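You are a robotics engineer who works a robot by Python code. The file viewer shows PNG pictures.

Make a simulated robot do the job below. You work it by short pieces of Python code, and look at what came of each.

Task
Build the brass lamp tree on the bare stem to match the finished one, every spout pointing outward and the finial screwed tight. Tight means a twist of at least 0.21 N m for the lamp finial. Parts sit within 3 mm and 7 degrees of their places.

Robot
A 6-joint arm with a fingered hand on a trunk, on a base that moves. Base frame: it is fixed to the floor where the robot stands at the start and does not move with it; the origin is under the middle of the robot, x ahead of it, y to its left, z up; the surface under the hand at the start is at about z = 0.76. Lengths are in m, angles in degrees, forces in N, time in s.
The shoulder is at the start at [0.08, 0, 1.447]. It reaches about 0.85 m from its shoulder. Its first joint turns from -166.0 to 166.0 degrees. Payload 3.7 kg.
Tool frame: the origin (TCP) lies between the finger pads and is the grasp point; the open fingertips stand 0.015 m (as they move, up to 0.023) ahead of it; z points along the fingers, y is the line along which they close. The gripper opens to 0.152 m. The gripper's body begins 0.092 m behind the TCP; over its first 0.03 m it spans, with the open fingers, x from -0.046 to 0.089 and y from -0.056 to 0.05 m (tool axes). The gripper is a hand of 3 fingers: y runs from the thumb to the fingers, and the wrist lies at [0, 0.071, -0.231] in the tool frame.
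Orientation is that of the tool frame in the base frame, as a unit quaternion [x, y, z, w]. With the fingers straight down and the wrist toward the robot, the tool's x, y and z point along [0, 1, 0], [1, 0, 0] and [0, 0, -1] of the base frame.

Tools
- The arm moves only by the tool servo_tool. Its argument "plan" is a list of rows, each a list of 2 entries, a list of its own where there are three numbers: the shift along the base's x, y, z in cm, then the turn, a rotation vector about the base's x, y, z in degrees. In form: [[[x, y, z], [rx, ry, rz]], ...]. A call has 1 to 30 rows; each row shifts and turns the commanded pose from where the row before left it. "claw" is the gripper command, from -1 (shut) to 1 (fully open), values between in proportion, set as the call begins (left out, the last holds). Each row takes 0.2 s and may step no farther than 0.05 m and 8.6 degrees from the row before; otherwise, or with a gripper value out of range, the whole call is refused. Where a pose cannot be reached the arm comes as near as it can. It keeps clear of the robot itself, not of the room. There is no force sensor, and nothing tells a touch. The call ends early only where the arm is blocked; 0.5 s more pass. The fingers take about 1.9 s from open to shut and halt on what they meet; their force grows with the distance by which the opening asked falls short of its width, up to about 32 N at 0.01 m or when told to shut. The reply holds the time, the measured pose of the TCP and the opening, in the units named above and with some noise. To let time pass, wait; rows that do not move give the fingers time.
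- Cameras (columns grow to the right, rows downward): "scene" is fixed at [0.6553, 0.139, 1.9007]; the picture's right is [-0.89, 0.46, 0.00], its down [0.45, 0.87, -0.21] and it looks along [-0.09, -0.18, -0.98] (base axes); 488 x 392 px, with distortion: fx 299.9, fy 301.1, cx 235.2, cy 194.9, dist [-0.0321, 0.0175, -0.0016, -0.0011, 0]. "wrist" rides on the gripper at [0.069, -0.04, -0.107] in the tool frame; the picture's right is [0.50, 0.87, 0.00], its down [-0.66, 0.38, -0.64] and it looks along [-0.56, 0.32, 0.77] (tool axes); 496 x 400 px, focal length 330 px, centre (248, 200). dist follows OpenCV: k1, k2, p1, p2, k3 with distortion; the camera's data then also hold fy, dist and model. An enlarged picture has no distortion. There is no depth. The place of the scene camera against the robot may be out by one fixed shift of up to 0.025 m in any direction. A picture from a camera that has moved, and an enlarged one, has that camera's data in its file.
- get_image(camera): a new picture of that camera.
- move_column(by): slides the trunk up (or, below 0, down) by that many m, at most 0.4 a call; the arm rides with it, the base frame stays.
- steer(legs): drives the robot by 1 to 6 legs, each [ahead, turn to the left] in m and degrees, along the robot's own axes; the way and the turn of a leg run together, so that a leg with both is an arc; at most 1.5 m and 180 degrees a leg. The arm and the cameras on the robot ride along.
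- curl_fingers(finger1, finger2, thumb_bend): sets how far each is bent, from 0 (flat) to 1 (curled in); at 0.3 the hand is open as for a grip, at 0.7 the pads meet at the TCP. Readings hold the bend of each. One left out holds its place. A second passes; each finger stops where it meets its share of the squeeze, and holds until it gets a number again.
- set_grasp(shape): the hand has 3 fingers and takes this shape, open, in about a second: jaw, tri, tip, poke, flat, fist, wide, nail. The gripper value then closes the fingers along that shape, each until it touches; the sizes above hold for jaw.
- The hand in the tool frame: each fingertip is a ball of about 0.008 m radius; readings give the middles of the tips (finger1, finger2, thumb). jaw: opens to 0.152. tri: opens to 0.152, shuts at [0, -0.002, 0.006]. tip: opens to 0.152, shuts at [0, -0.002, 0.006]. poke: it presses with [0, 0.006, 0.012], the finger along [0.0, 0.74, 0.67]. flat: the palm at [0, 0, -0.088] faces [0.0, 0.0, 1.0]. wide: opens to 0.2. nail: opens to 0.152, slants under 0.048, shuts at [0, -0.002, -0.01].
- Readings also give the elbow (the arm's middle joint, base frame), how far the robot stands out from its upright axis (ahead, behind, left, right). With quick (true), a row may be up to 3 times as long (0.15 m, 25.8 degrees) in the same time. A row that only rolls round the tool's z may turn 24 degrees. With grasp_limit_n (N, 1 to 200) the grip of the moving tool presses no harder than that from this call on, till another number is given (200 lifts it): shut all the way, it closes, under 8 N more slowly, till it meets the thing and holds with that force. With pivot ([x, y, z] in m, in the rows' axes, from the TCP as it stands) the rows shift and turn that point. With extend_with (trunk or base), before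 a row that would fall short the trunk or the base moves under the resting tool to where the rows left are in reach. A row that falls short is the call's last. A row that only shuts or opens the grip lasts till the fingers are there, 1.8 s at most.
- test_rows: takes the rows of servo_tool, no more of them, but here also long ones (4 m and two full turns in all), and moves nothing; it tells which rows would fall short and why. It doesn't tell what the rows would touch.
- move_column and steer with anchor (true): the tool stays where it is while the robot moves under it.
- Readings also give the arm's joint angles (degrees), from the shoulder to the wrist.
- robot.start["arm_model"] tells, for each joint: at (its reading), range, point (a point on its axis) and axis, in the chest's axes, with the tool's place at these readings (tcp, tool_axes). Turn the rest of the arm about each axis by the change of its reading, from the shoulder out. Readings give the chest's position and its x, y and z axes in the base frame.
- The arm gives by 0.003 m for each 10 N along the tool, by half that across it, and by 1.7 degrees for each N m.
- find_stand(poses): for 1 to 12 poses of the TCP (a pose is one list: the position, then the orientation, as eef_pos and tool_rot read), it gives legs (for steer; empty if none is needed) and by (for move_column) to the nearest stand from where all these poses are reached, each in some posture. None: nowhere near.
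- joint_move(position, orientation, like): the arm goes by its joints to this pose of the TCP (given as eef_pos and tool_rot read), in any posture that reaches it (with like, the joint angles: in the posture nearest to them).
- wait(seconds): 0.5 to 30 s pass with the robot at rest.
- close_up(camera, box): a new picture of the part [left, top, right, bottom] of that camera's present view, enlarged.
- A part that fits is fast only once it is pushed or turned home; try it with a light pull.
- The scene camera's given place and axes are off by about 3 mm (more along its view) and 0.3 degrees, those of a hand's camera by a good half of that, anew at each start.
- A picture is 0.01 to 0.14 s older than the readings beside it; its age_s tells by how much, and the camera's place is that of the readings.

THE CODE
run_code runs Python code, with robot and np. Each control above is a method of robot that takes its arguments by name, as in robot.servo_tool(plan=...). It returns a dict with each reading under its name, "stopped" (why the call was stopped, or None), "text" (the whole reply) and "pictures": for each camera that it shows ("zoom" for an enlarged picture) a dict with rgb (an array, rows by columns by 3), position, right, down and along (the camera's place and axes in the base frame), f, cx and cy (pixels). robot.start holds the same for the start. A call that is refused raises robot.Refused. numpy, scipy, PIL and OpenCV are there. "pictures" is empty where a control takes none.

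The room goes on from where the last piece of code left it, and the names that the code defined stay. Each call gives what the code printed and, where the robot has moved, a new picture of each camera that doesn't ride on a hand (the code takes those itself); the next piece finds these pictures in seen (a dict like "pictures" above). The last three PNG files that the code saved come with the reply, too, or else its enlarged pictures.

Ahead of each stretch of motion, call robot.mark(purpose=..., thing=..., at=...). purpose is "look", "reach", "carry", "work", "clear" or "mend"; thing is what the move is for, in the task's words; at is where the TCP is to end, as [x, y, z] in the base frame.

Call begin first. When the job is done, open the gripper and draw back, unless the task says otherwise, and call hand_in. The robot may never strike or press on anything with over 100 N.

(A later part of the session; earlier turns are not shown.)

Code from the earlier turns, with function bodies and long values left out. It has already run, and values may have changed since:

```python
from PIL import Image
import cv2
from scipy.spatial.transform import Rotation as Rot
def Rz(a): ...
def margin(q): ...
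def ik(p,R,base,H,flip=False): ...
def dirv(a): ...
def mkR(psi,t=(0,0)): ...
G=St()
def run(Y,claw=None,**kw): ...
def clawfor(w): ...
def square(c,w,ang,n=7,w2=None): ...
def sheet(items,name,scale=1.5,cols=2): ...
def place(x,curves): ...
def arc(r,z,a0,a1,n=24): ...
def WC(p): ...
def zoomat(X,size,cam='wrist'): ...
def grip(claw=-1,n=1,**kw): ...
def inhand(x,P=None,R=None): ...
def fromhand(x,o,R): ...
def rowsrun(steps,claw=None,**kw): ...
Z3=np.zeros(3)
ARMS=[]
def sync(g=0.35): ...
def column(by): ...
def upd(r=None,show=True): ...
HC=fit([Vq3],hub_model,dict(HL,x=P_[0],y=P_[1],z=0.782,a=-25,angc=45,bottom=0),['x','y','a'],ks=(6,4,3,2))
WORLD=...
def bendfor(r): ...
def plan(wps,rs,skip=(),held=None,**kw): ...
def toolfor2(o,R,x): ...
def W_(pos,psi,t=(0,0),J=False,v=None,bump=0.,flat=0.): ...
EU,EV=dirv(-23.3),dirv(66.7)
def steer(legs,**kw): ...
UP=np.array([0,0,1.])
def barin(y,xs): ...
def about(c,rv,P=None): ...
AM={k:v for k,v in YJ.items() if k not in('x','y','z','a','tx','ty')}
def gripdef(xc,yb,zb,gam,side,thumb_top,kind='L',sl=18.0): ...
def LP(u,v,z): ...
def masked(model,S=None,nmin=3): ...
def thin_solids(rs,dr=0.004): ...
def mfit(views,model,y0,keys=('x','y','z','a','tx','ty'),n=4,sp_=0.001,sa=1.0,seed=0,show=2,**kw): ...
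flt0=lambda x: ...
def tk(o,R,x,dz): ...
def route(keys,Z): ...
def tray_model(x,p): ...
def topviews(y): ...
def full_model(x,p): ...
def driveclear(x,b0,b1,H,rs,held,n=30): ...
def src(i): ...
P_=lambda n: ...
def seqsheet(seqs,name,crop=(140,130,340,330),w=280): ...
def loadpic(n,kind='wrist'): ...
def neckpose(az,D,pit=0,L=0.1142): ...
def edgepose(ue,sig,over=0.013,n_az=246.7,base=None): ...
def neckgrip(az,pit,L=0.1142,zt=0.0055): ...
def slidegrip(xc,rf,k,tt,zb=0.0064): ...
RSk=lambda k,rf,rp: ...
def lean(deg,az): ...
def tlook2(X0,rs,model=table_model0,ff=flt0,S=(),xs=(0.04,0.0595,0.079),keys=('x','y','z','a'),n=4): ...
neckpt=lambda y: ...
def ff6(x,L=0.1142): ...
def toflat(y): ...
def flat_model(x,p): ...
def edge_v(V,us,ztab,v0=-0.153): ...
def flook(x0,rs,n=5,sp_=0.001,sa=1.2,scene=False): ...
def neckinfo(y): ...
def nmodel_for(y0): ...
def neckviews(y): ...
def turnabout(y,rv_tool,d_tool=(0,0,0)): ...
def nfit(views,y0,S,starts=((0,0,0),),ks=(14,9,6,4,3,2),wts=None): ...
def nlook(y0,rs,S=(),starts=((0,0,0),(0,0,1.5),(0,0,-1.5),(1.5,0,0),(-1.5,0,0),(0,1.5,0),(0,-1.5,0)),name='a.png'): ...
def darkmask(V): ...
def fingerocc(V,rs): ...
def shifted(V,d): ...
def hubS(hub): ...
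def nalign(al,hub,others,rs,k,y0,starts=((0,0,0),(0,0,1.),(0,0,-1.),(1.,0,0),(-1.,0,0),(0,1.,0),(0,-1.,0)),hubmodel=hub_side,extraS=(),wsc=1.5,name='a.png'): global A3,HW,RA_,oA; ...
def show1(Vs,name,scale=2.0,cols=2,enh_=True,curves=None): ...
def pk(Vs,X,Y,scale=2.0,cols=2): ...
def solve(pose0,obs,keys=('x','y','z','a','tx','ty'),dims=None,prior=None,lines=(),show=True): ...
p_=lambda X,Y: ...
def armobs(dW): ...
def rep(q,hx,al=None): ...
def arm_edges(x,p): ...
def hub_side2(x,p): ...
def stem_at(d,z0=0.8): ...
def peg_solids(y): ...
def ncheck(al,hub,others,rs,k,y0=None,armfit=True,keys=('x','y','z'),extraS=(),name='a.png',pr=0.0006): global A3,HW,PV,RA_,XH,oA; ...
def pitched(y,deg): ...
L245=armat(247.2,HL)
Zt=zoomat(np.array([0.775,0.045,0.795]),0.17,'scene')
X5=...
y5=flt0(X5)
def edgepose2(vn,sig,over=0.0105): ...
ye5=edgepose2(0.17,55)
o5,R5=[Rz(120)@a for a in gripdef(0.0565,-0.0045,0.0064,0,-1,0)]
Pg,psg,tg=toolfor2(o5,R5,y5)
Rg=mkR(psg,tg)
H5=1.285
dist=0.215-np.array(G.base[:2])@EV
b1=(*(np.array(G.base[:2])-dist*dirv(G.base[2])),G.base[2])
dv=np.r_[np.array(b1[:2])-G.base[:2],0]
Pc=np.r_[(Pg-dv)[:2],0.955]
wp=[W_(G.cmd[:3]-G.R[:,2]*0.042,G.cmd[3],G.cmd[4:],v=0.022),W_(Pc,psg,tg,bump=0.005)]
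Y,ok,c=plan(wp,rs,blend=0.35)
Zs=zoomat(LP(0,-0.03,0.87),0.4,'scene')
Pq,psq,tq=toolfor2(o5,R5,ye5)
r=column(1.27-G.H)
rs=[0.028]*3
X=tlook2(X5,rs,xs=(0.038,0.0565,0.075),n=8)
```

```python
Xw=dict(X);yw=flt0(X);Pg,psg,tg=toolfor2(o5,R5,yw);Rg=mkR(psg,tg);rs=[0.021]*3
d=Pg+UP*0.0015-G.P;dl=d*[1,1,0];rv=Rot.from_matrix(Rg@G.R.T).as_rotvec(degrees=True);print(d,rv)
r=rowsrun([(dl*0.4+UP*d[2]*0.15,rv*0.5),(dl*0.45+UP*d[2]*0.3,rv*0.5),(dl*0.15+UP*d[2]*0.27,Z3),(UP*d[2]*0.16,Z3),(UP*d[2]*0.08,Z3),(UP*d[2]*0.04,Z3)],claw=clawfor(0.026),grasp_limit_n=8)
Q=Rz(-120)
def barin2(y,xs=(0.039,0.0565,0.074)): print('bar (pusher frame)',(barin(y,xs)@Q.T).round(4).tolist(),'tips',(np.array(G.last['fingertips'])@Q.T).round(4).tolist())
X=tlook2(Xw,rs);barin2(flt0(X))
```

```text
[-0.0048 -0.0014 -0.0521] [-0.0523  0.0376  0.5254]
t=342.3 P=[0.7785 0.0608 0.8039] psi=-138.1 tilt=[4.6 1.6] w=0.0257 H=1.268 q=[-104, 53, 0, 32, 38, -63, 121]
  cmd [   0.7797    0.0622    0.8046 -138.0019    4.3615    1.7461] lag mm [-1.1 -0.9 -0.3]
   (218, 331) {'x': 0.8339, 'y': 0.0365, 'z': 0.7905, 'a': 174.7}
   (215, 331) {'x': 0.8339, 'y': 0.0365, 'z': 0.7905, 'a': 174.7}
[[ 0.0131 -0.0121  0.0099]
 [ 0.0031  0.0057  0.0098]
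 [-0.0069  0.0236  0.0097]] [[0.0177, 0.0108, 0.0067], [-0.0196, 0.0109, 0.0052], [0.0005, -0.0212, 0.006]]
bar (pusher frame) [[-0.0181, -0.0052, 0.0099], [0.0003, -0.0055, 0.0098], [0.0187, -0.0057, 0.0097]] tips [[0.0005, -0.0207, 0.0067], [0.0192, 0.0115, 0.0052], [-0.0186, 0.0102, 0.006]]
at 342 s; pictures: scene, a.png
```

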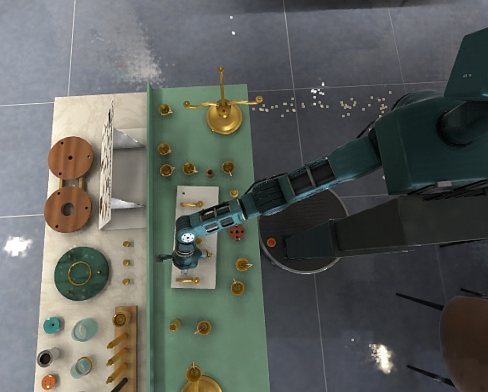

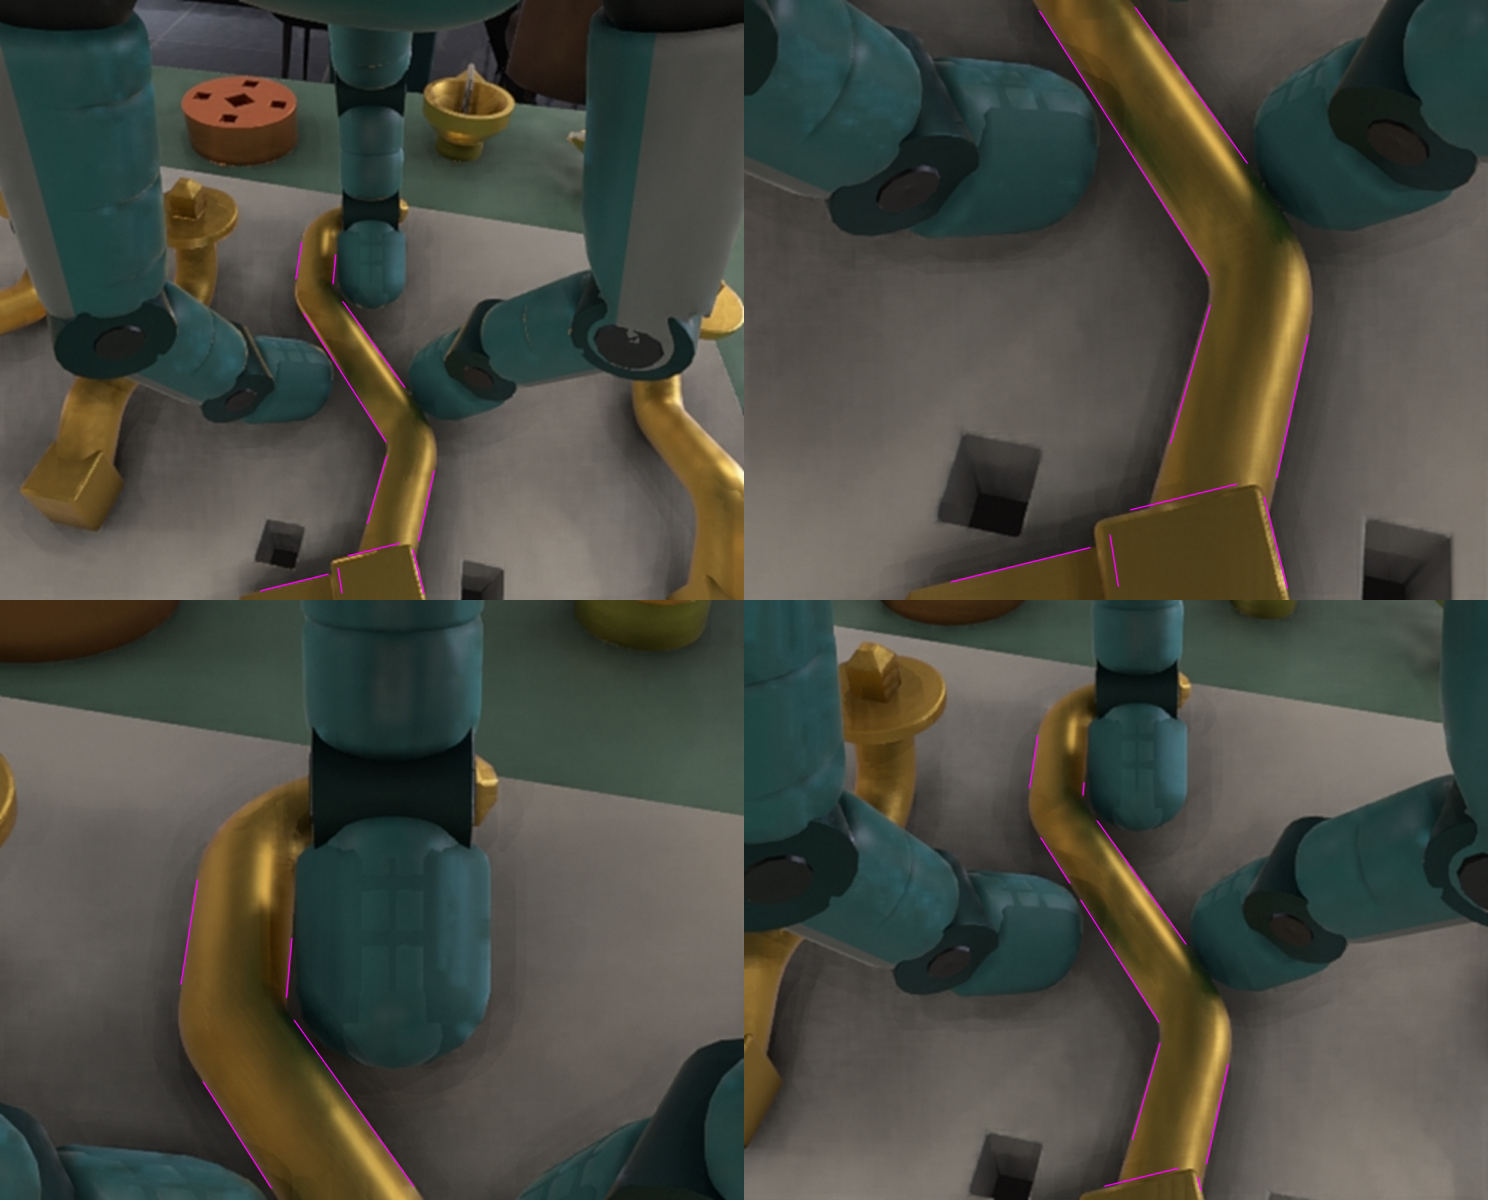

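```python
print({i:(round(ARMS[i]['x'],4),round(ARMS[i]['y'],4),round(ARMS[i]['z'],4),round(ARMS[i]['a'],1)) for i in range(8)},HC)
Zt2=Zt
holes=[]
for i in (5,6):
    hm=lambda x,p: place(x,square((0,0,0),0.0087,0,10))
    h_=mfit([Zt2],hm,dict(x=ARMS[i]['x'],y=ARMS[i]['y'],z=0.786,a=151.6,tx=0,ty=0),keys=('x','y'),n=3,ks=(5,3,2),show=1);holes.append(h_)
def scenery(x,p):
    d=np.array([x['x'],x['y'],x['z']]);cs=[]
    for h_ in holes: cs+=[c+d for c in place(h_,square((0,0,0),0.0087,0,10))]
    sh=lambda t: dict(t,x=t['x']+d[0],y=t['y']+d[1],z=t['z']+d[2])
    cs+=full_model(sh(y5),p)+tray_model(sh(dict(AM,**{k:ARMS[4][k] for k in('x','y','z','a','L')},tx=0,ty=0)),p)
    cs+=[np.array([HC['x'],HC['y'],0])+d+arc(0.0294,0.782,0,360,50)]+[c+d for c in place(dict(x=HC['x'],y=HC['y'],z=0.782,a=HC['a']),sum([square((*(0.0203*dirv(90*k)),0),0.0086,0,6) for k in range(4)],[]))]
    return cs
Wc=fingerocc(WC(G.W),rs);VV=[zoomat(np.array([0.82,0.045,0.79]),0.1),zoomat(np.array([HC['x'],HC['y'],0.78]),0.12),zoomat(G.P+[0,0,-0.01],0.1)]
ms=masked(scenery,thin_solids(rs))
S_=mfit([Wc]+VV,ms,dict(x=-0.001,y=-0.001,z=0.0,a=0,tx=0,ty=0),keys=('x','y','z'),n=8,sp_=0.0015,ks=(12,8,5,3,2),show=4)
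yv=dict(y5,x=y5['x']+S_['x'],y=y5['y']+S_['y'],z=y5['z']+S_['z']);barin2(yv)
sheet([(V,ms(S_,V)) for V in [Wc]+VV],'a.png',scale=1.7)
```

```text
{0: (np.float64(0.7108), np.float64(-0.1736), 0.787, 152.0), 1: (np.float64(0.7329), np.float64(-0.134), np.float64(0.7857), np.float64(151.6)), 2: (np.float64(0.7544), np.float64(-0.0932), np.float64(0.7857), np.float64(152.0)), 3: (np.float64(0.7758), np.float64(-0.0526), np.float64(0.7857), np.float64(151.6)), 4: (np.float64(0.7976), np.float64(-0.0121), np.float64(0.7857), np.float64(151.6)), 5: (np.float64(0.8195), np.float64(0.0282), np.float64(0.7857), np.float64(152.0)), 6: (np.float64(0.8412), np.float64(0.0686), np.float64(0.7857), np.float64(152.0)), 7: (np.float64(0.8627), np.float64(0.1085), np.float64(0.7857), np.float64(151.6))} {'x': np.float64(0.5928317086366642), 'y': np.float64(0.04995120298078914), 'z': 0.782, 'a': np.float64(-24.0461931246894), 'R': 0.0294, 'wc': 0.0124, 'angc': 45, 'rs': 0.0203, 'ws': 0.0085, 'h': np.float64(0.021029694713390956), 'bottom': 0, 'tx': 0, 'ty': 0}
   20 {'x': 0.8193, 'y': 0.0282}
   25 {'x': 0.8413, 'y': 0.0688}
   258 {'x': -0.0009, 'y': -0.0022, 'z': -0.0011}
   256 {'x': -0.0009, 'y': -0.0022, 'z': -0.0011}
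   255 {'x': -0.0009, 'y': -0.0022, 'z': -0.0011}
   254 {'x': -0.0009, 'y': -0.0022, 'z': -0.0011}
bar (pusher frame) [[-0.0187, -0.0055, 0.0094], [-0.0002, -0.0054, 0.0094], [0.0181, -0.0054, 0.0093]] tips [[0.0005, -0.0207, 0.0067], [0.0192, 0.0115, 0.0052], [-0.0186, 0.0102, 0.006]]
at 342 s; pictures: a.png
```

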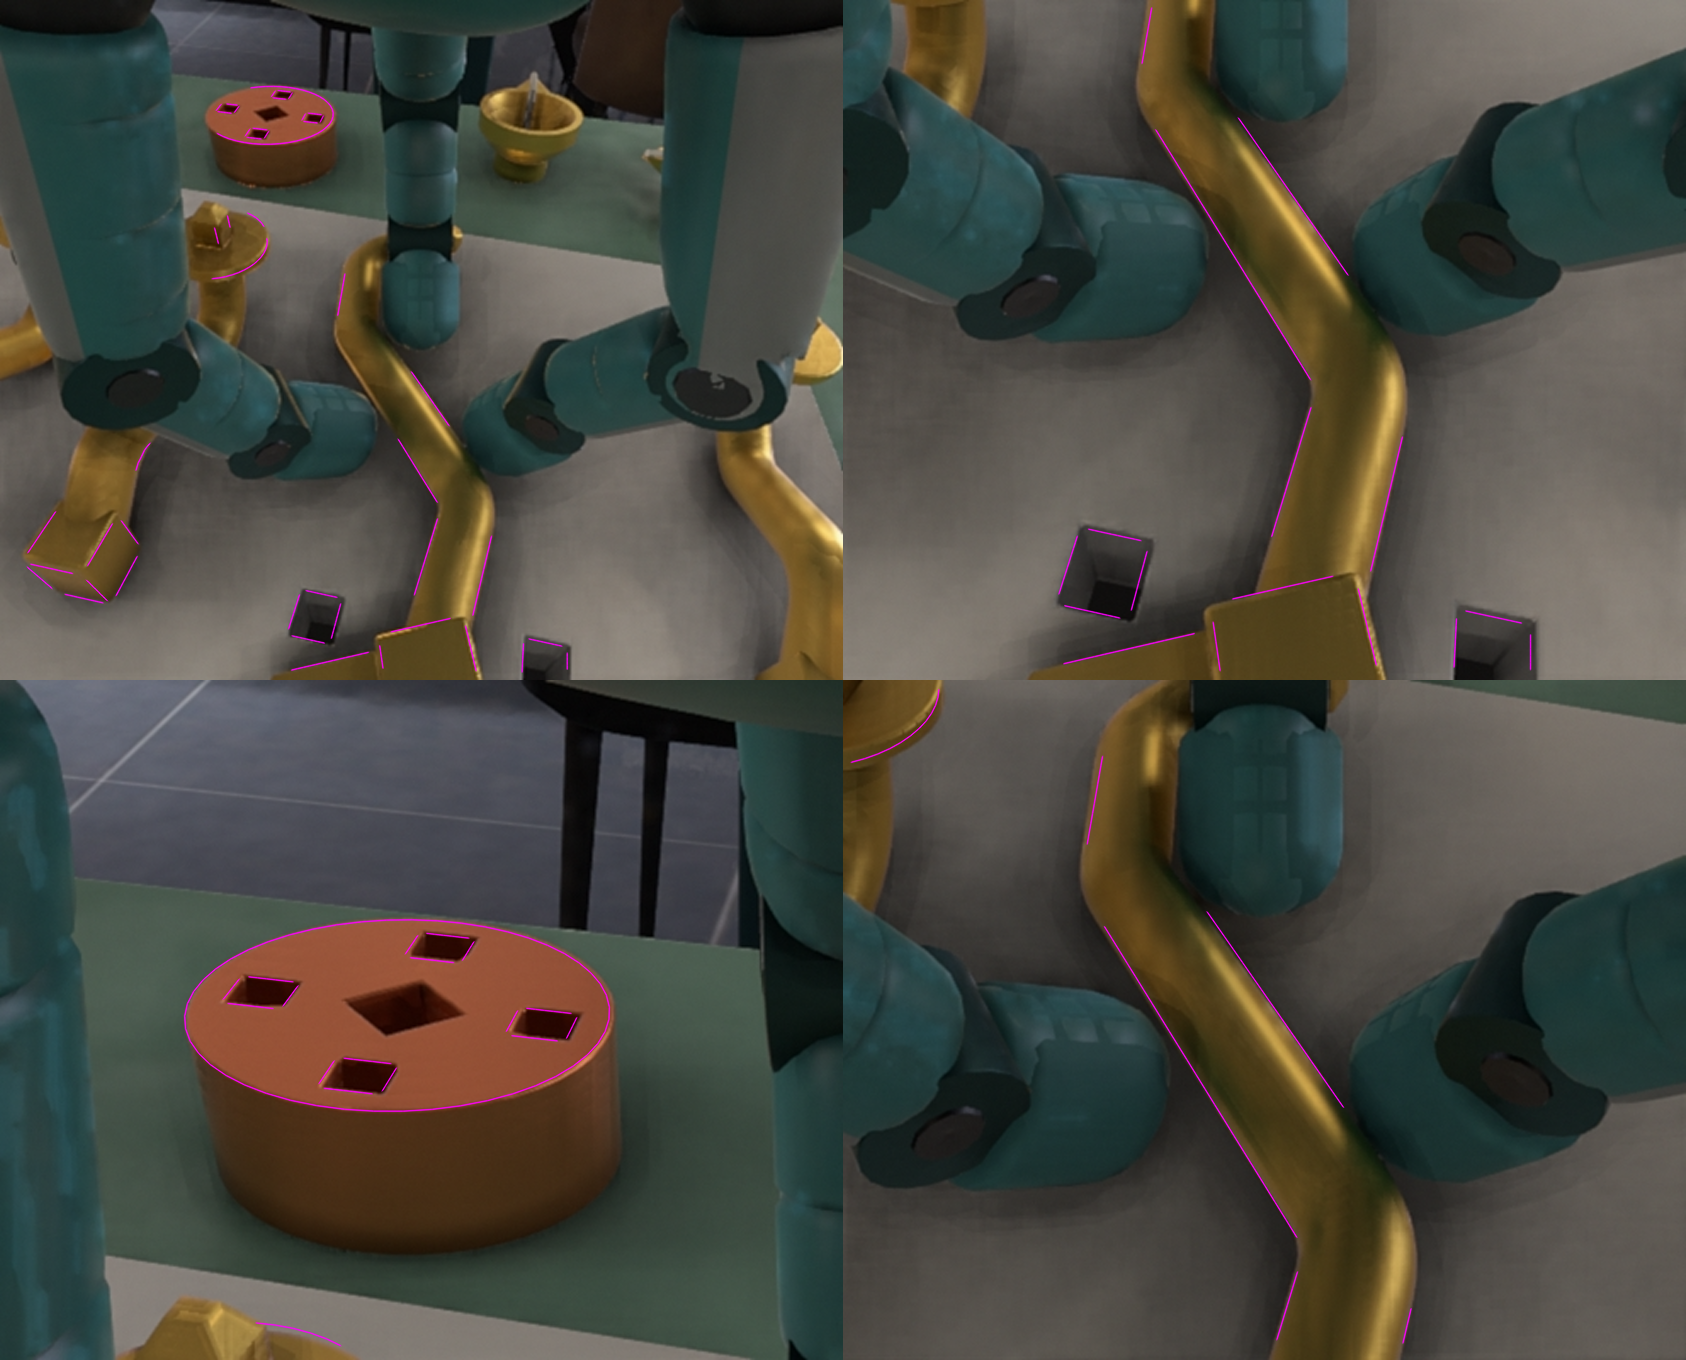

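```python
d=G.R@Rz(120)@[0,-0.0018,0.0031]
r=rowsrun([(d*0.65,Z3),(d*0.35,Z3)])
def hlook(S0_,rs):
    Wc=fingerocc(WC(G.W),rs);VV=[zoomat(np.array([0.82,0.045,0.79]),0.1),zoomat(np.array([HC['x'],HC['y'],0.78]),0.12),zoomat(G.P+[0,0,-0.01],0.1)];ms=masked(scenery,thin_solids(rs))
    S=mfit([Wc]+VV,ms,S0_,keys=('x','y','z'),n=5,sp_=0.001,ks=(12,8,5,3,2),show=2)
    yv=dict(y5,x=y5['x']+S['x'],y=y5['y']+S['y'],z=y5['z']+S['z']);barin2(yv);return S,yv
S_,yv=hlook(S_,rs)
X=tlook2(dict(X5,x=yv['x'],y=yv['y'],z=yv['z']),rs);barin2(flt0(X))
```

```text
t=342.9 P=[0.7791 0.061  0.8032] psi=-137.9 tilt=[4.5 1.5] w=0.0261 H=1.268 q=[-104, 53, 0, 30, 38, -62, 120]
  cmd [   0.78      0.0607    0.8014 -138.0019    4.3615    1.7461] lag mm [-1.2  0.2  1.4]
   276 {'x': -0.0006, 'y': -0.001, 'z': -0.0002}
   276 {'x': -0.0006, 'y': -0.001, 'z': -0.0002}
bar (pusher frame) [[-0.0184, -0.0043, 0.0079], [-0.0, -0.0043, 0.0078], [0.0184, -0.0042, 0.0077]] tips [[-0.0005, -0.0201, 0.0046], [0.0192, 0.0115, 0.0052], [-0.0186, 0.0102, 0.006]]
   (203, 285) {'x': 0.8344, 'y': 0.0369, 'z': 0.7921, 'a': 174.2}
   (197, 284) {'x': 0.8344, 'y': 0.0369, 'z': 0.7922, 'a': 174.2}
[[ 0.0126 -0.0126  0.0076]
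 [ 0.0023  0.0052  0.0075]
 [-0.0079  0.0229  0.0074]] [[0.0177, 0.0096, 0.0046], [-0.0196, 0.0109, 0.0052], [0.0005, -0.0212, 0.006]]
bar (pusher frame) [[-0.0182, -0.0046, 0.0076], [0.0001, -0.0046, 0.0075], [0.0186, -0.0046, 0.0074]] tips [[-0.0005, -0.0201, 0.0046], [0.0192, 0.0115, 0.0052], [-0.0186, 0.0102, 0.006]]
at 343 s; pictures: scene, a.png
```

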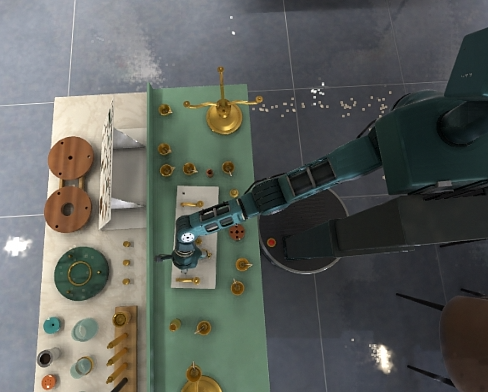

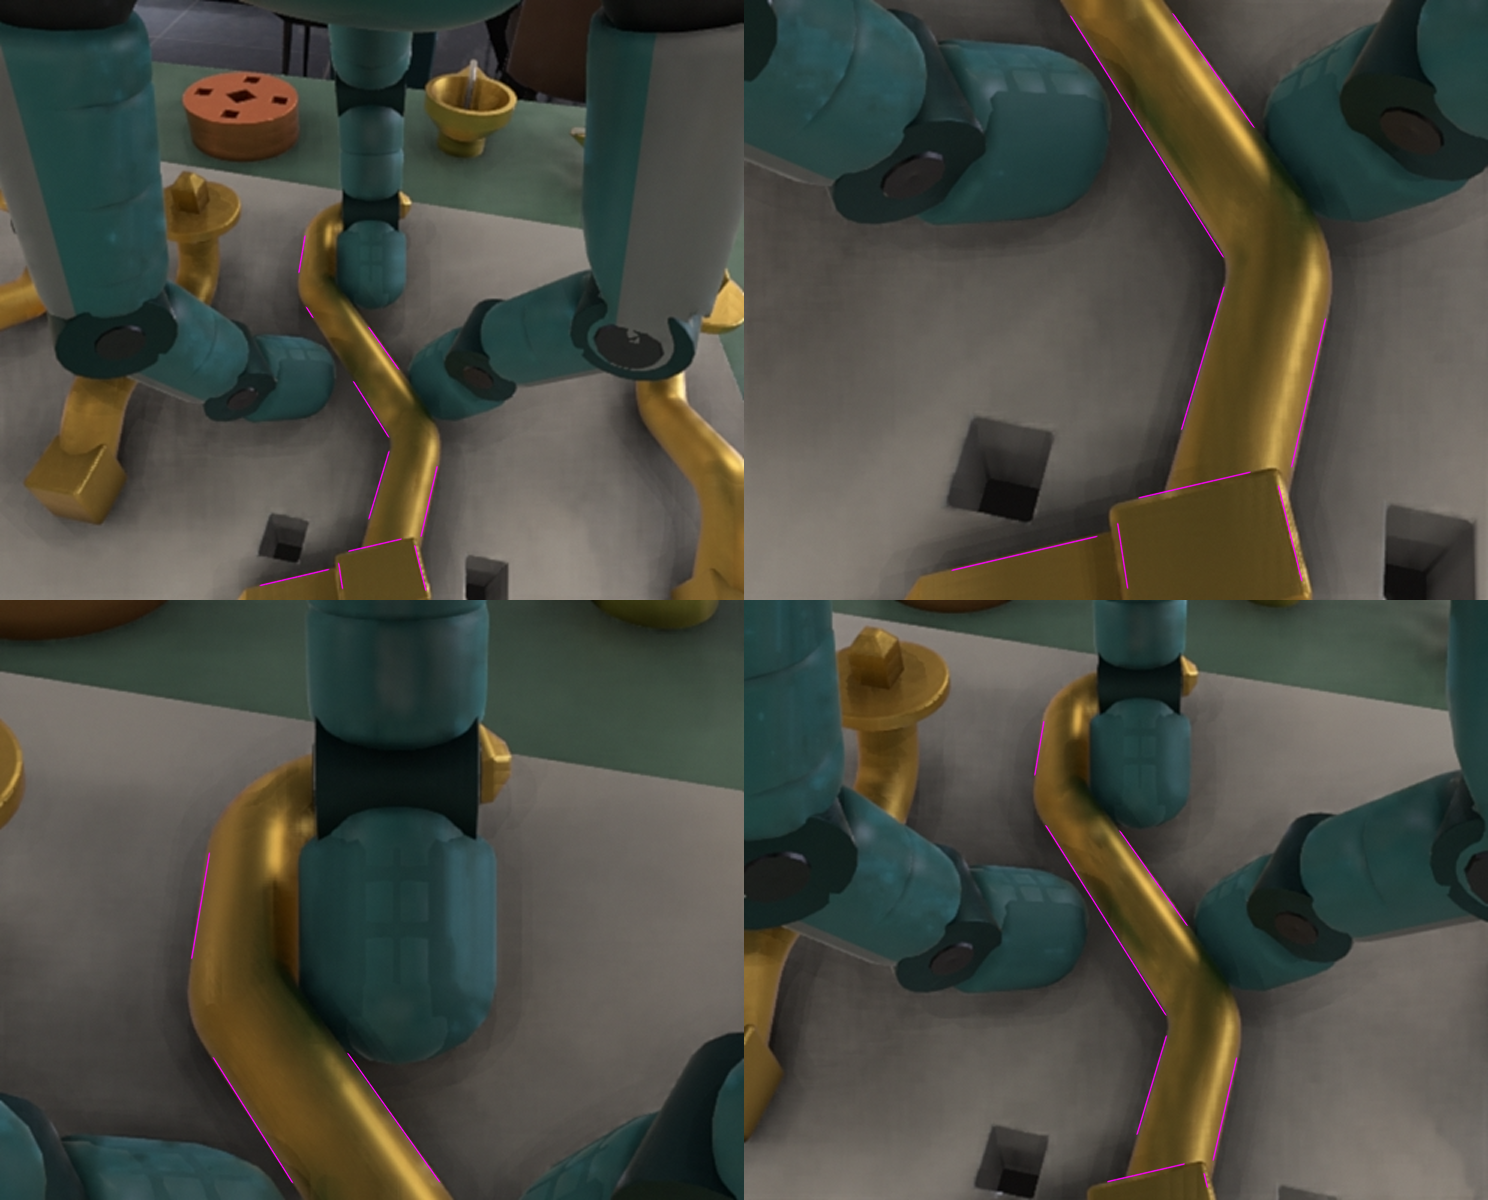

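```python
Rp=G.R@Rz(120);rv=Rp[:,0]*3.0;c=G.P+Rp@[0,-0.0205,0.006]
d=about(c,rv,G.P)+UP*0.0006+Rp@[0,-0.001,0];print(d,rv)
r=rowsrun([(d*0.6,rv*0.6),(d*0.4,rv*0.4)])
S_,yv=hlook(S_,rs)
Wa=WC(G.W)
r=robot.curl_fingers(finger1=bendfor(0.0120));upd(r);print(r['bend']);rs=[0.0145,0.021,0.021]
x0=toflat(yv);sh_=Rp@[0,0.002,0];x0['x']+=sh_[0];x0['y']+=sh_[1]
xf=flook(x0,rs,n=6);barin2(ff6(xf))
```

```text
[ 0.0001 -0.0006 -0.0005] [-2.9334 -0.6277  0.0299]
t=343.8 P=[0.7796 0.0602 0.8025] psi=-138.1 tilt=[1.6 0.8] w=0.024 H=1.268 q=[-105, 52, 0, 35, 34, -62, 122]
  cmd [   0.7801    0.06      0.8009 -137.9928    1.4277    1.1192] lag mm [-0.9  0.4  1.6]
   236 {'x': -0.0009, 'y': -0.002, 'z': -0.0006}
   234 {'x': -0.0009, 'y': -0.002, 'z': -0.0005}
bar (pusher frame) [[-0.0176, -0.0038, 0.0078], [0.0008, -0.0038, 0.0078], [0.0192, -0.0037, 0.0077]] tips [[0.0001, -0.0194, 0.0058], [0.0195, 0.0115, 0.0072], [-0.0186, 0.0102, 0.006]]
t=344.8 P=[0.7797 0.0597 0.8036] psi=-138.2 tilt=[1.5 0.7] w=0.018 H=1.269 q=[-105, 52, 0, 35, 34, -62, 122]
[0.65, 0.63, 0.64]
   142 {'x': 0.8352, 'y': 0.0355, 'z': 0.7953, 'a': 174.7, 'tx': 2.0, 'ty': 0.5}
   116 {'x': 0.8352, 'y': 0.0351, 'z': 0.7948, 'a': 173.5, 'tx': 6.3, 'ty': -2.5}
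own [-1.97 -0.68] a 174.7 heights [(0, np.float64(0.7955)), (0.0284, np.float64(0.7964)), (0.0825, np.float64(0.7964)), (0.108, np.float64(0.797)), (0.1142, np.float64(0.7978))] neck u 0.0929 v 0.5442 z 0.7973
bar (pusher frame) [[-0.0181, -0.0045, 0.0069], [0.0004, -0.0047, 0.007], [0.0188, -0.0051, 0.0071]] tips [[0.0002, -0.0175, 0.0071], [0.0179, 0.0109, 0.0058], [-0.0186, 0.0102, 0.006]]
at 345 s; pictures: scene, a.png
```

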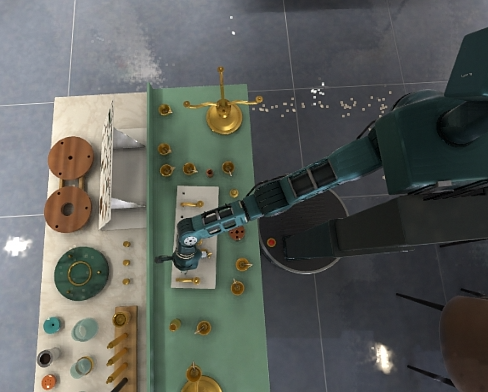

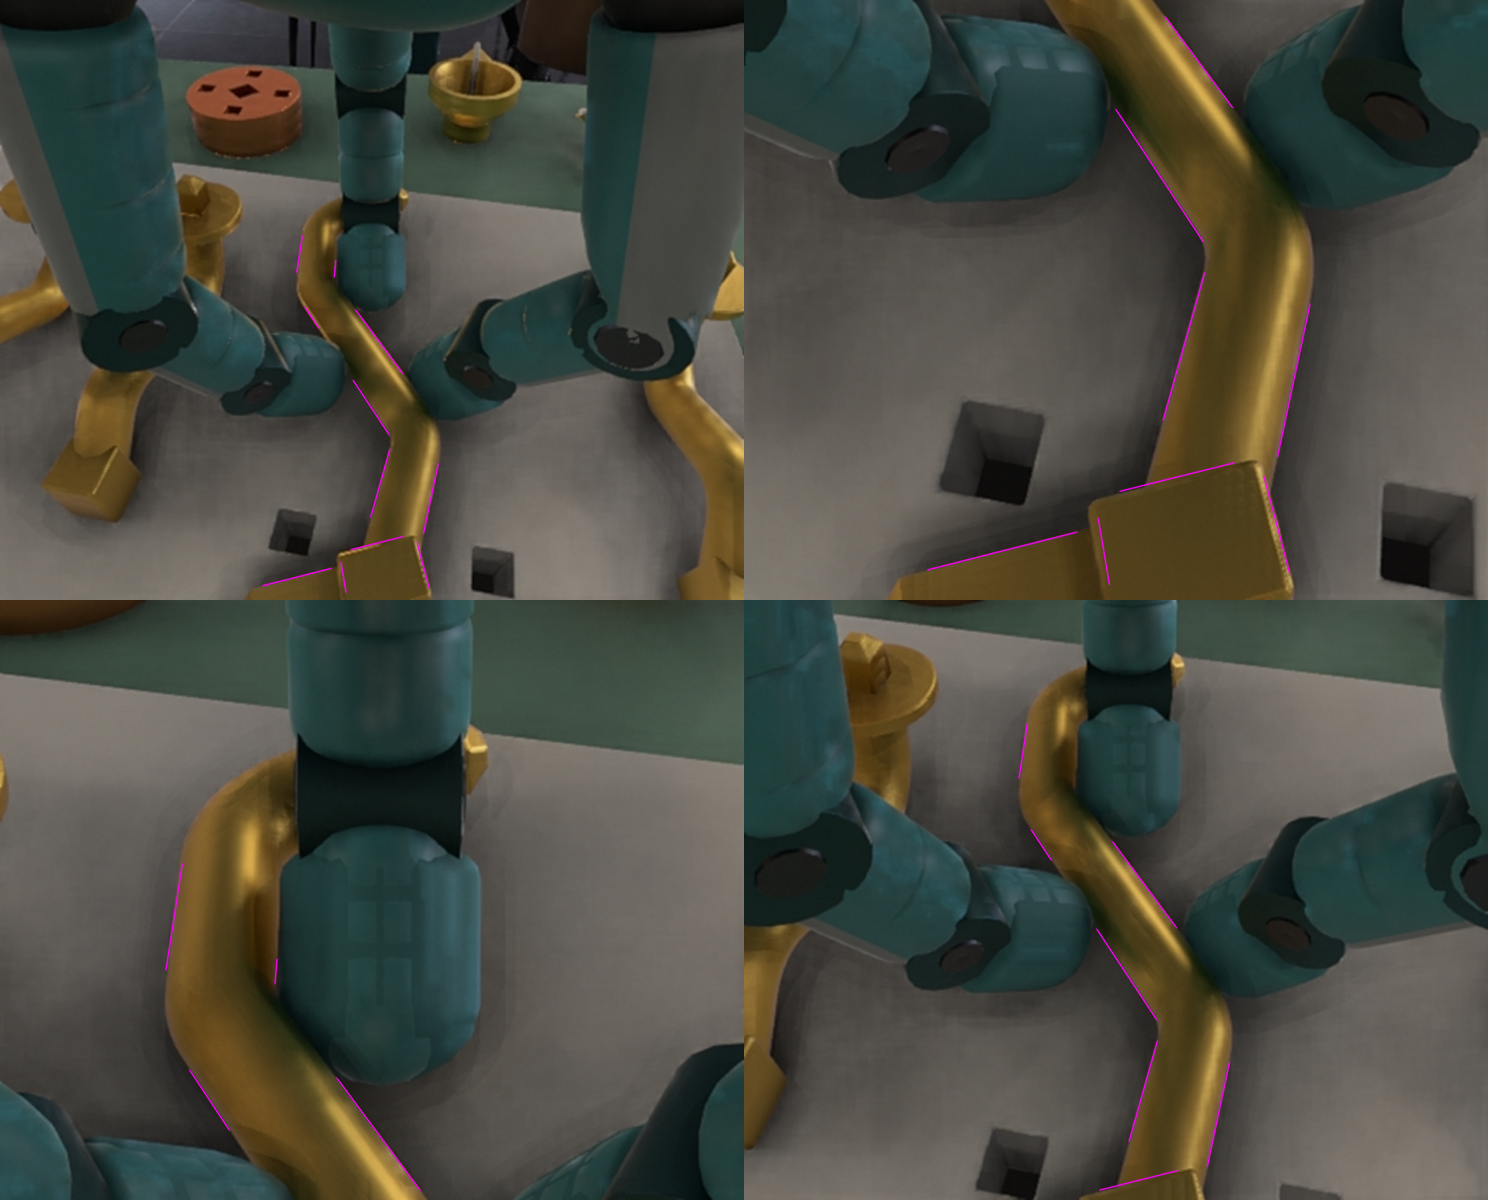

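```python
r=rowsrun([(UP*0.0005,Z3)],grasp_limit_n=20);print(r['fingertips'])
r=robot.curl_fingers(finger1=bendfor(0.0125));upd(r);print(r['bend'])
x0=toflat(yv);sh_=Rp@[0,0.001,0];x0['x']+=sh_[0];x0['y']+=sh_[1]
xf=flook(x0,rs,n=6);barin2(ff6(xf))
```

```text
t=345.0 P=[0.7797 0.0597 0.8037] psi=-138.2 tilt=[1.5 0.7] w=0.0181 H=1.269 q=[-105, 52, 0, 35, 34, -62, 122]
  cmd [   0.7801    0.06      0.8014 -137.9928    1.4277    1.1192] lag mm [-0.3 -0.7  1.9]
[[0.015, 0.008, 0.0067], [-0.0184, 0.0101, 0.0058], [0.0005, -0.0212, 0.006]]
t=346.1 P=[0.7794 0.0599 0.8032] psi=-138.1 tilt=[1.6 0.7] w=0.0169 H=1.270 q=[-105, 51, 0, 36, 34, -63, 123]
[0.67, 0.63, 0.64]
   122 {'x': 0.835, 'y': 0.0374, 'z': 0.7944, 'a': 175.4, 'tx': 6.3, 'ty': 0.1}
   118 {'x': 0.835, 'y': 0.0373, 'z': 0.7945, 'a': 175.4, 'tx': 6.0, 'ty': 0.2}
own [-6.25 -0.61] a 175.4 heights [(0, np.float64(0.7952)), (0.0284, np.float64(0.7973)), (0.0825, np.float64(0.7959)), (0.108, np.float64(0.7969)), (0.1142, np.float64(0.7993))] neck u 0.0923 v 0.5444 z 0.7977
bar (pusher frame) [[-0.0182, -0.0033, 0.006], [0.0002, -0.0038, 0.0066], [0.0186, -0.0043, 0.0071]] tips [[-0.0006, -0.0151, 0.006], [0.0187, 0.011, 0.0053], [-0.0184, 0.0115, 0.0067]]
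at 346 s; pictures: scene, a.png
```

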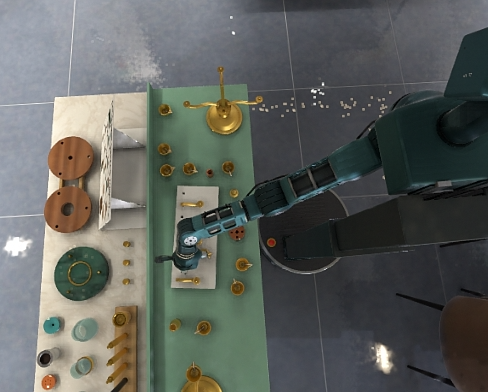

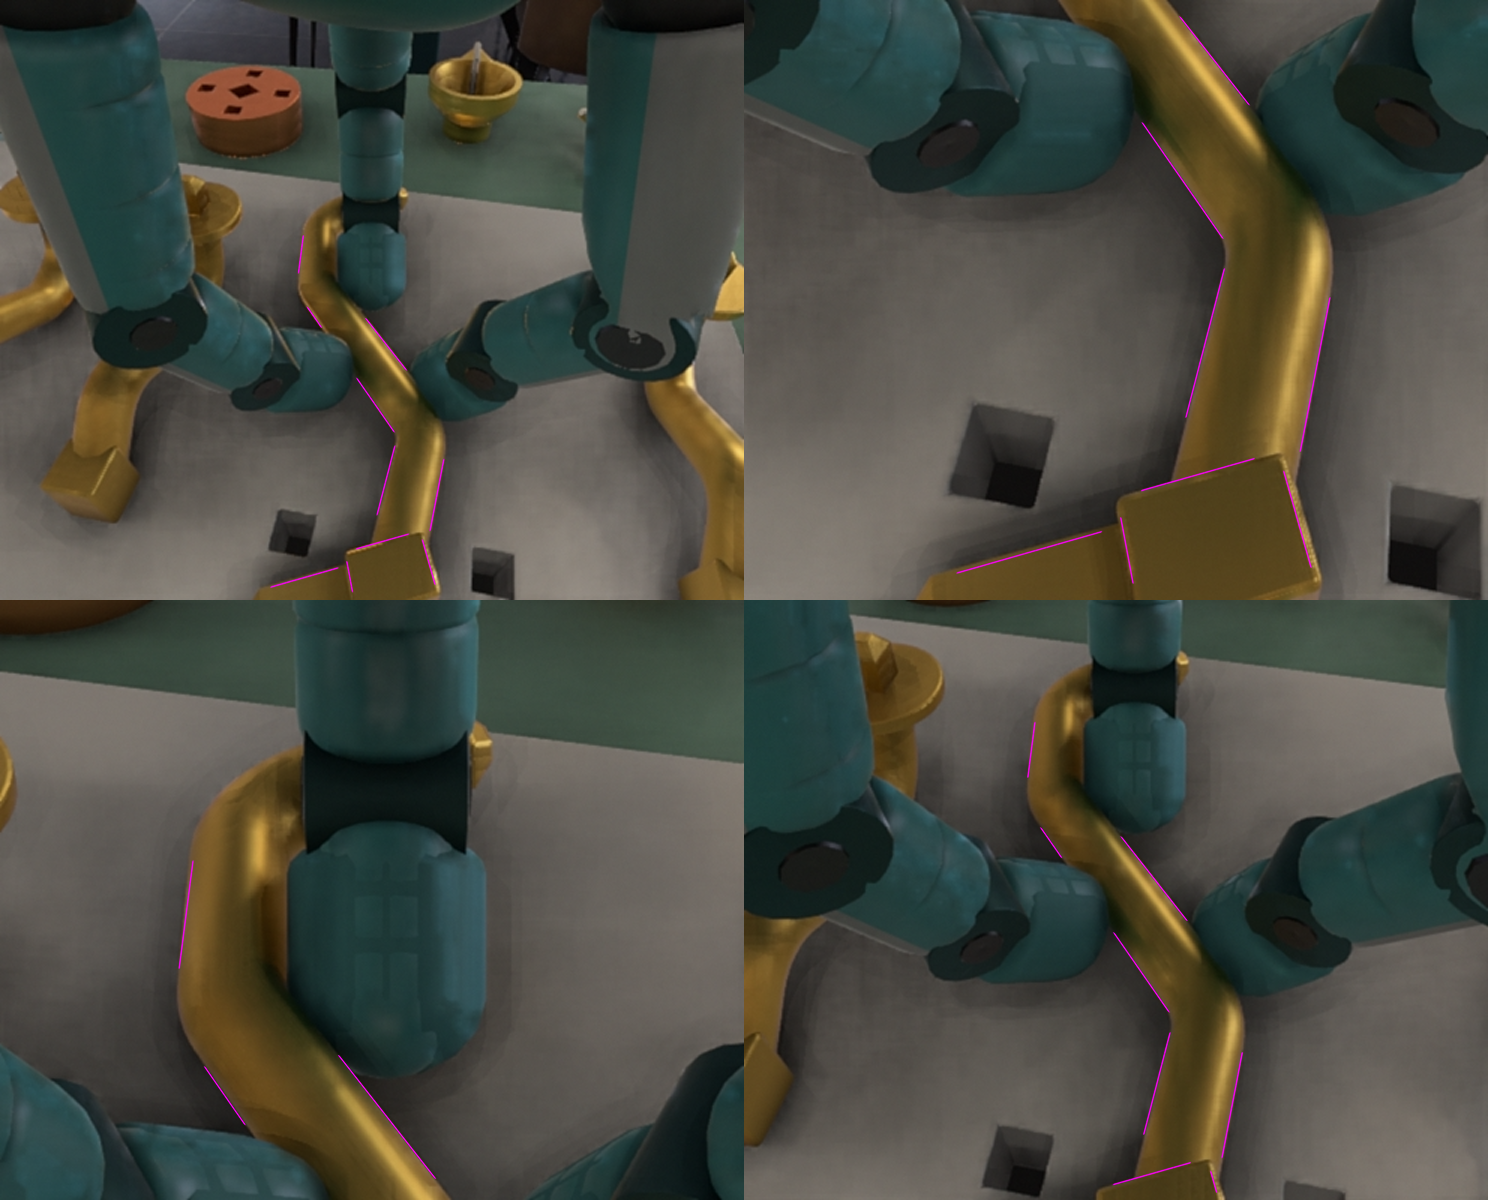

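```python
y=ff6(xf);A3=dict(y);oA,RA_=inhand(y);Wa=WC(G.W);WORLD.pop('a5',None)
r=rowsrun([(UP*0.002,Z3),(UP*0.004,Z3),(UP*0.003,Z3)])
xf=flook(toflat(fromhand(A3,oA,RA_)),rs,n=5);barin2(ff6(xf));Wb=WC(G.W)
Image.fromarray(cv2.resize(np.dstack([Wa['rgb'][...,0],Wb['rgb'][...,0],Wb['rgb'][...,0]])[::-1,::-1],None,fx=2.5,fy=2.5,interpolation=cv2.INTER_CUBIC)).save('b.png')
```

```text
t=347.2 P=[0.7783 0.0596 0.8097] psi=-138.1 tilt=[1.7 0.9] w=0.0137 H=1.270 q=[-105, 51, 0, 38, 34, -65, 124]
  cmd [   0.7801    0.06      0.8104 -137.9928    1.4277    1.1192] lag mm [-1.1 -0.6 -0.6]
   138 {'x': 0.8339, 'y': 0.0386, 'z': 0.7947, 'a': 175.7, 'tx': 1.1, 'ty': 1.8}
   135 {'x': 0.8339, 'y': 0.0386, 'z': 0.7947, 'a': 175.7, 'tx': 0.9, 'ty': 1.8}
own [-0.96 -1.85] a 175.7 heights [(0, np.float64(0.7948)), (0.0284, np.float64(0.796)), (0.0825, np.float64(0.7975)), (0.108, np.float64(0.7984)), (0.1142, np.float64(0.7989))] neck u 0.0908 v 0.5447 z 0.7986
bar (pusher frame) [[-0.0184, -0.0022, 0.0132], [0.0, -0.0028, 0.0129], [0.0184, -0.0033, 0.0126]] tips [[0.0005, -0.0121, 0.0059], [0.0179, 0.011, 0.0059], [-0.018, 0.0103, 0.0057]]
at 347 s; pictures: scene, a.png, b.png
```

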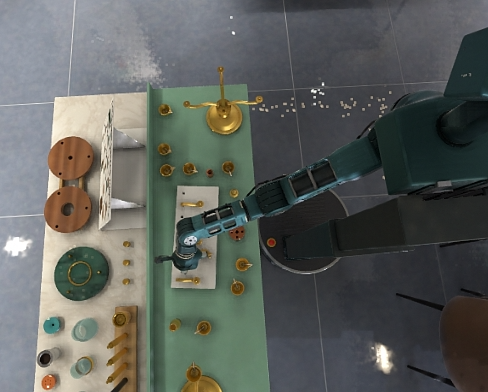

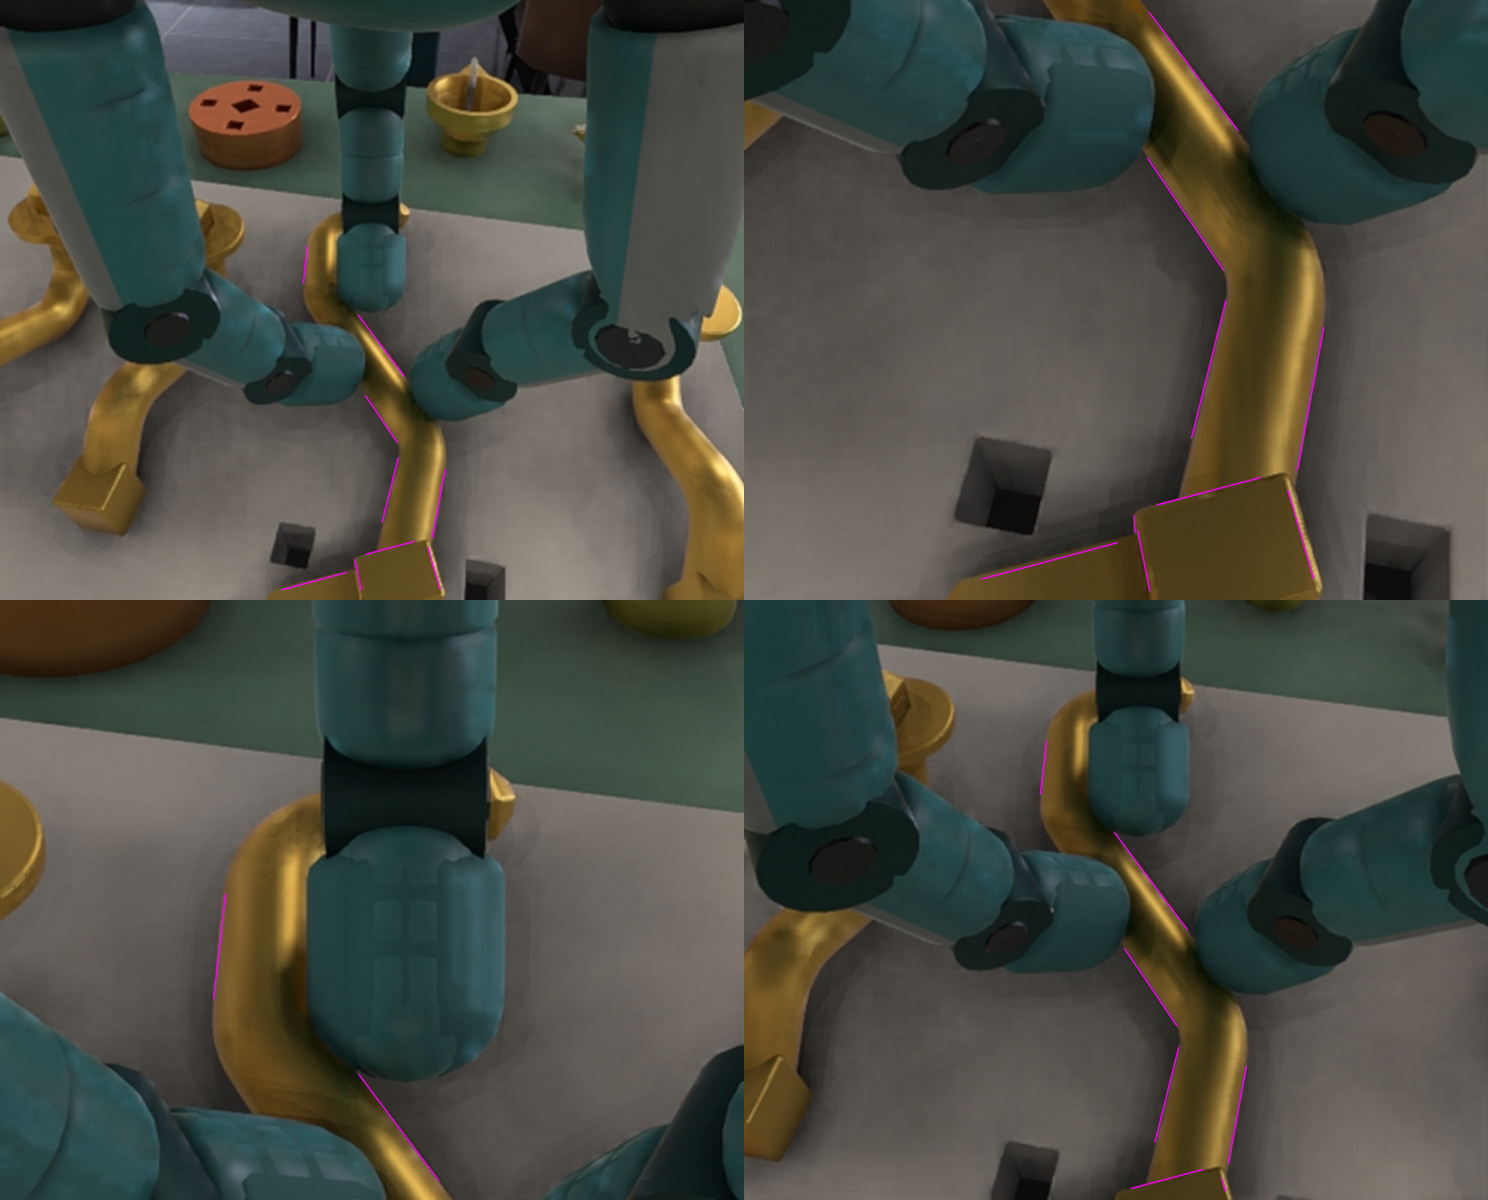

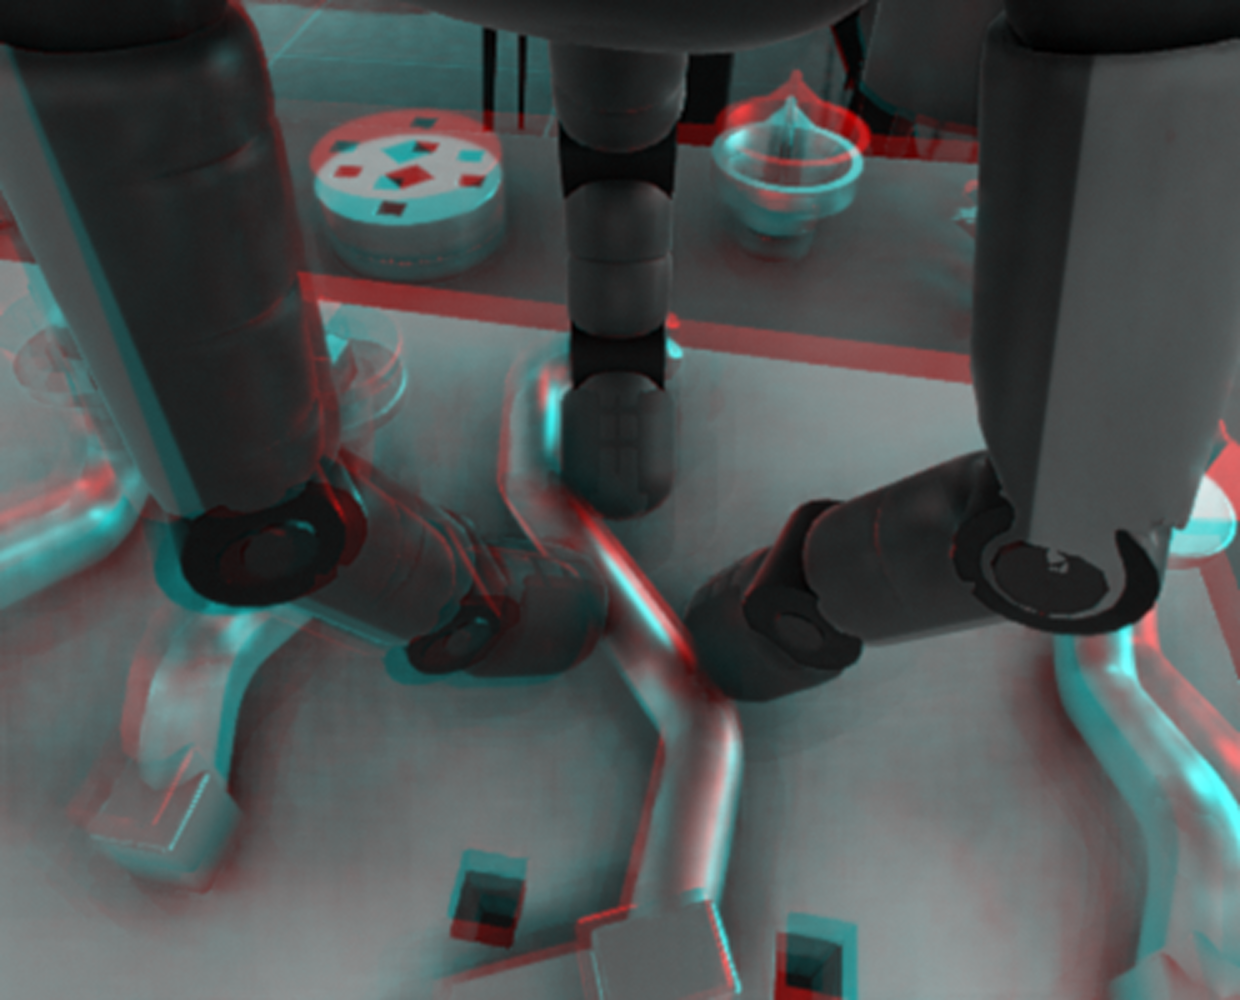

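```python
r=robot.curl_fingers(finger1=bendfor(0.023));upd(r);print(r['fingertips'])
Rp=G.R@Rz(120)
r=rowsrun([(-UP*0.004+Rp@[0,0.0006,0],Z3),(-UP*0.0035,Z3),(-UP*0.0017,Z3)],grasp_limit_n=200);rs=[0.021]*3
y5=dict(ff6(xf));X=tlook2(dict(X5,x=xf['x'],y=xf['y'],z=0.793,a=175.7),rs);barin2(flt0(X))
```

```text
t=348.1 P=[0.7785 0.0596 0.8098] psi=-138.1 tilt=[1.7 0.9] w=0.0238 H=1.270 q=[-105, 51, 0, 38, 34, -65, 124]
[[0.0202, 0.0129, 0.006], [-0.0185, 0.01, 0.0059], [0.0001, -0.0207, 0.0057]]
t=349.2 P=[0.7795 0.0612 0.8039] psi=-138.2 tilt=[1.7 0.9] w=0.0237 H=1.270 q=[-105, 52, 0, 34, 34, -62, 122]
  cmd [   0.78      0.0606    0.8012 -137.9928    1.4277    1.1192] lag mm [0.4 0.4 1.5]
   (231, 363) {'x': 0.8331, 'y': 0.039, 'z': 0.7922, 'a': 176.6}
   (230, 364) {'x': 0.833, 'y': 0.0391, 'z': 0.7921, 'a': 176.6}
[[ 0.0102 -0.0111  0.0084]
 [ 0.0008  0.0072  0.0083]
 [-0.0086  0.0254  0.0082]] [[0.0202, 0.0129, 0.006], [-0.0185, 0.01, 0.0059], [0.0001, -0.0207, 0.0057]]
bar (pusher frame) [[-0.0157, -0.0033, 0.0084], [0.0027, -0.0042, 0.0083], [0.021, -0.005, 0.0082]] tips [[0.0011, -0.0239, 0.006], [0.0179, 0.011, 0.0059], [-0.018, 0.0103, 0.0057]]
at 349 s; pictures: scene, a.png
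```

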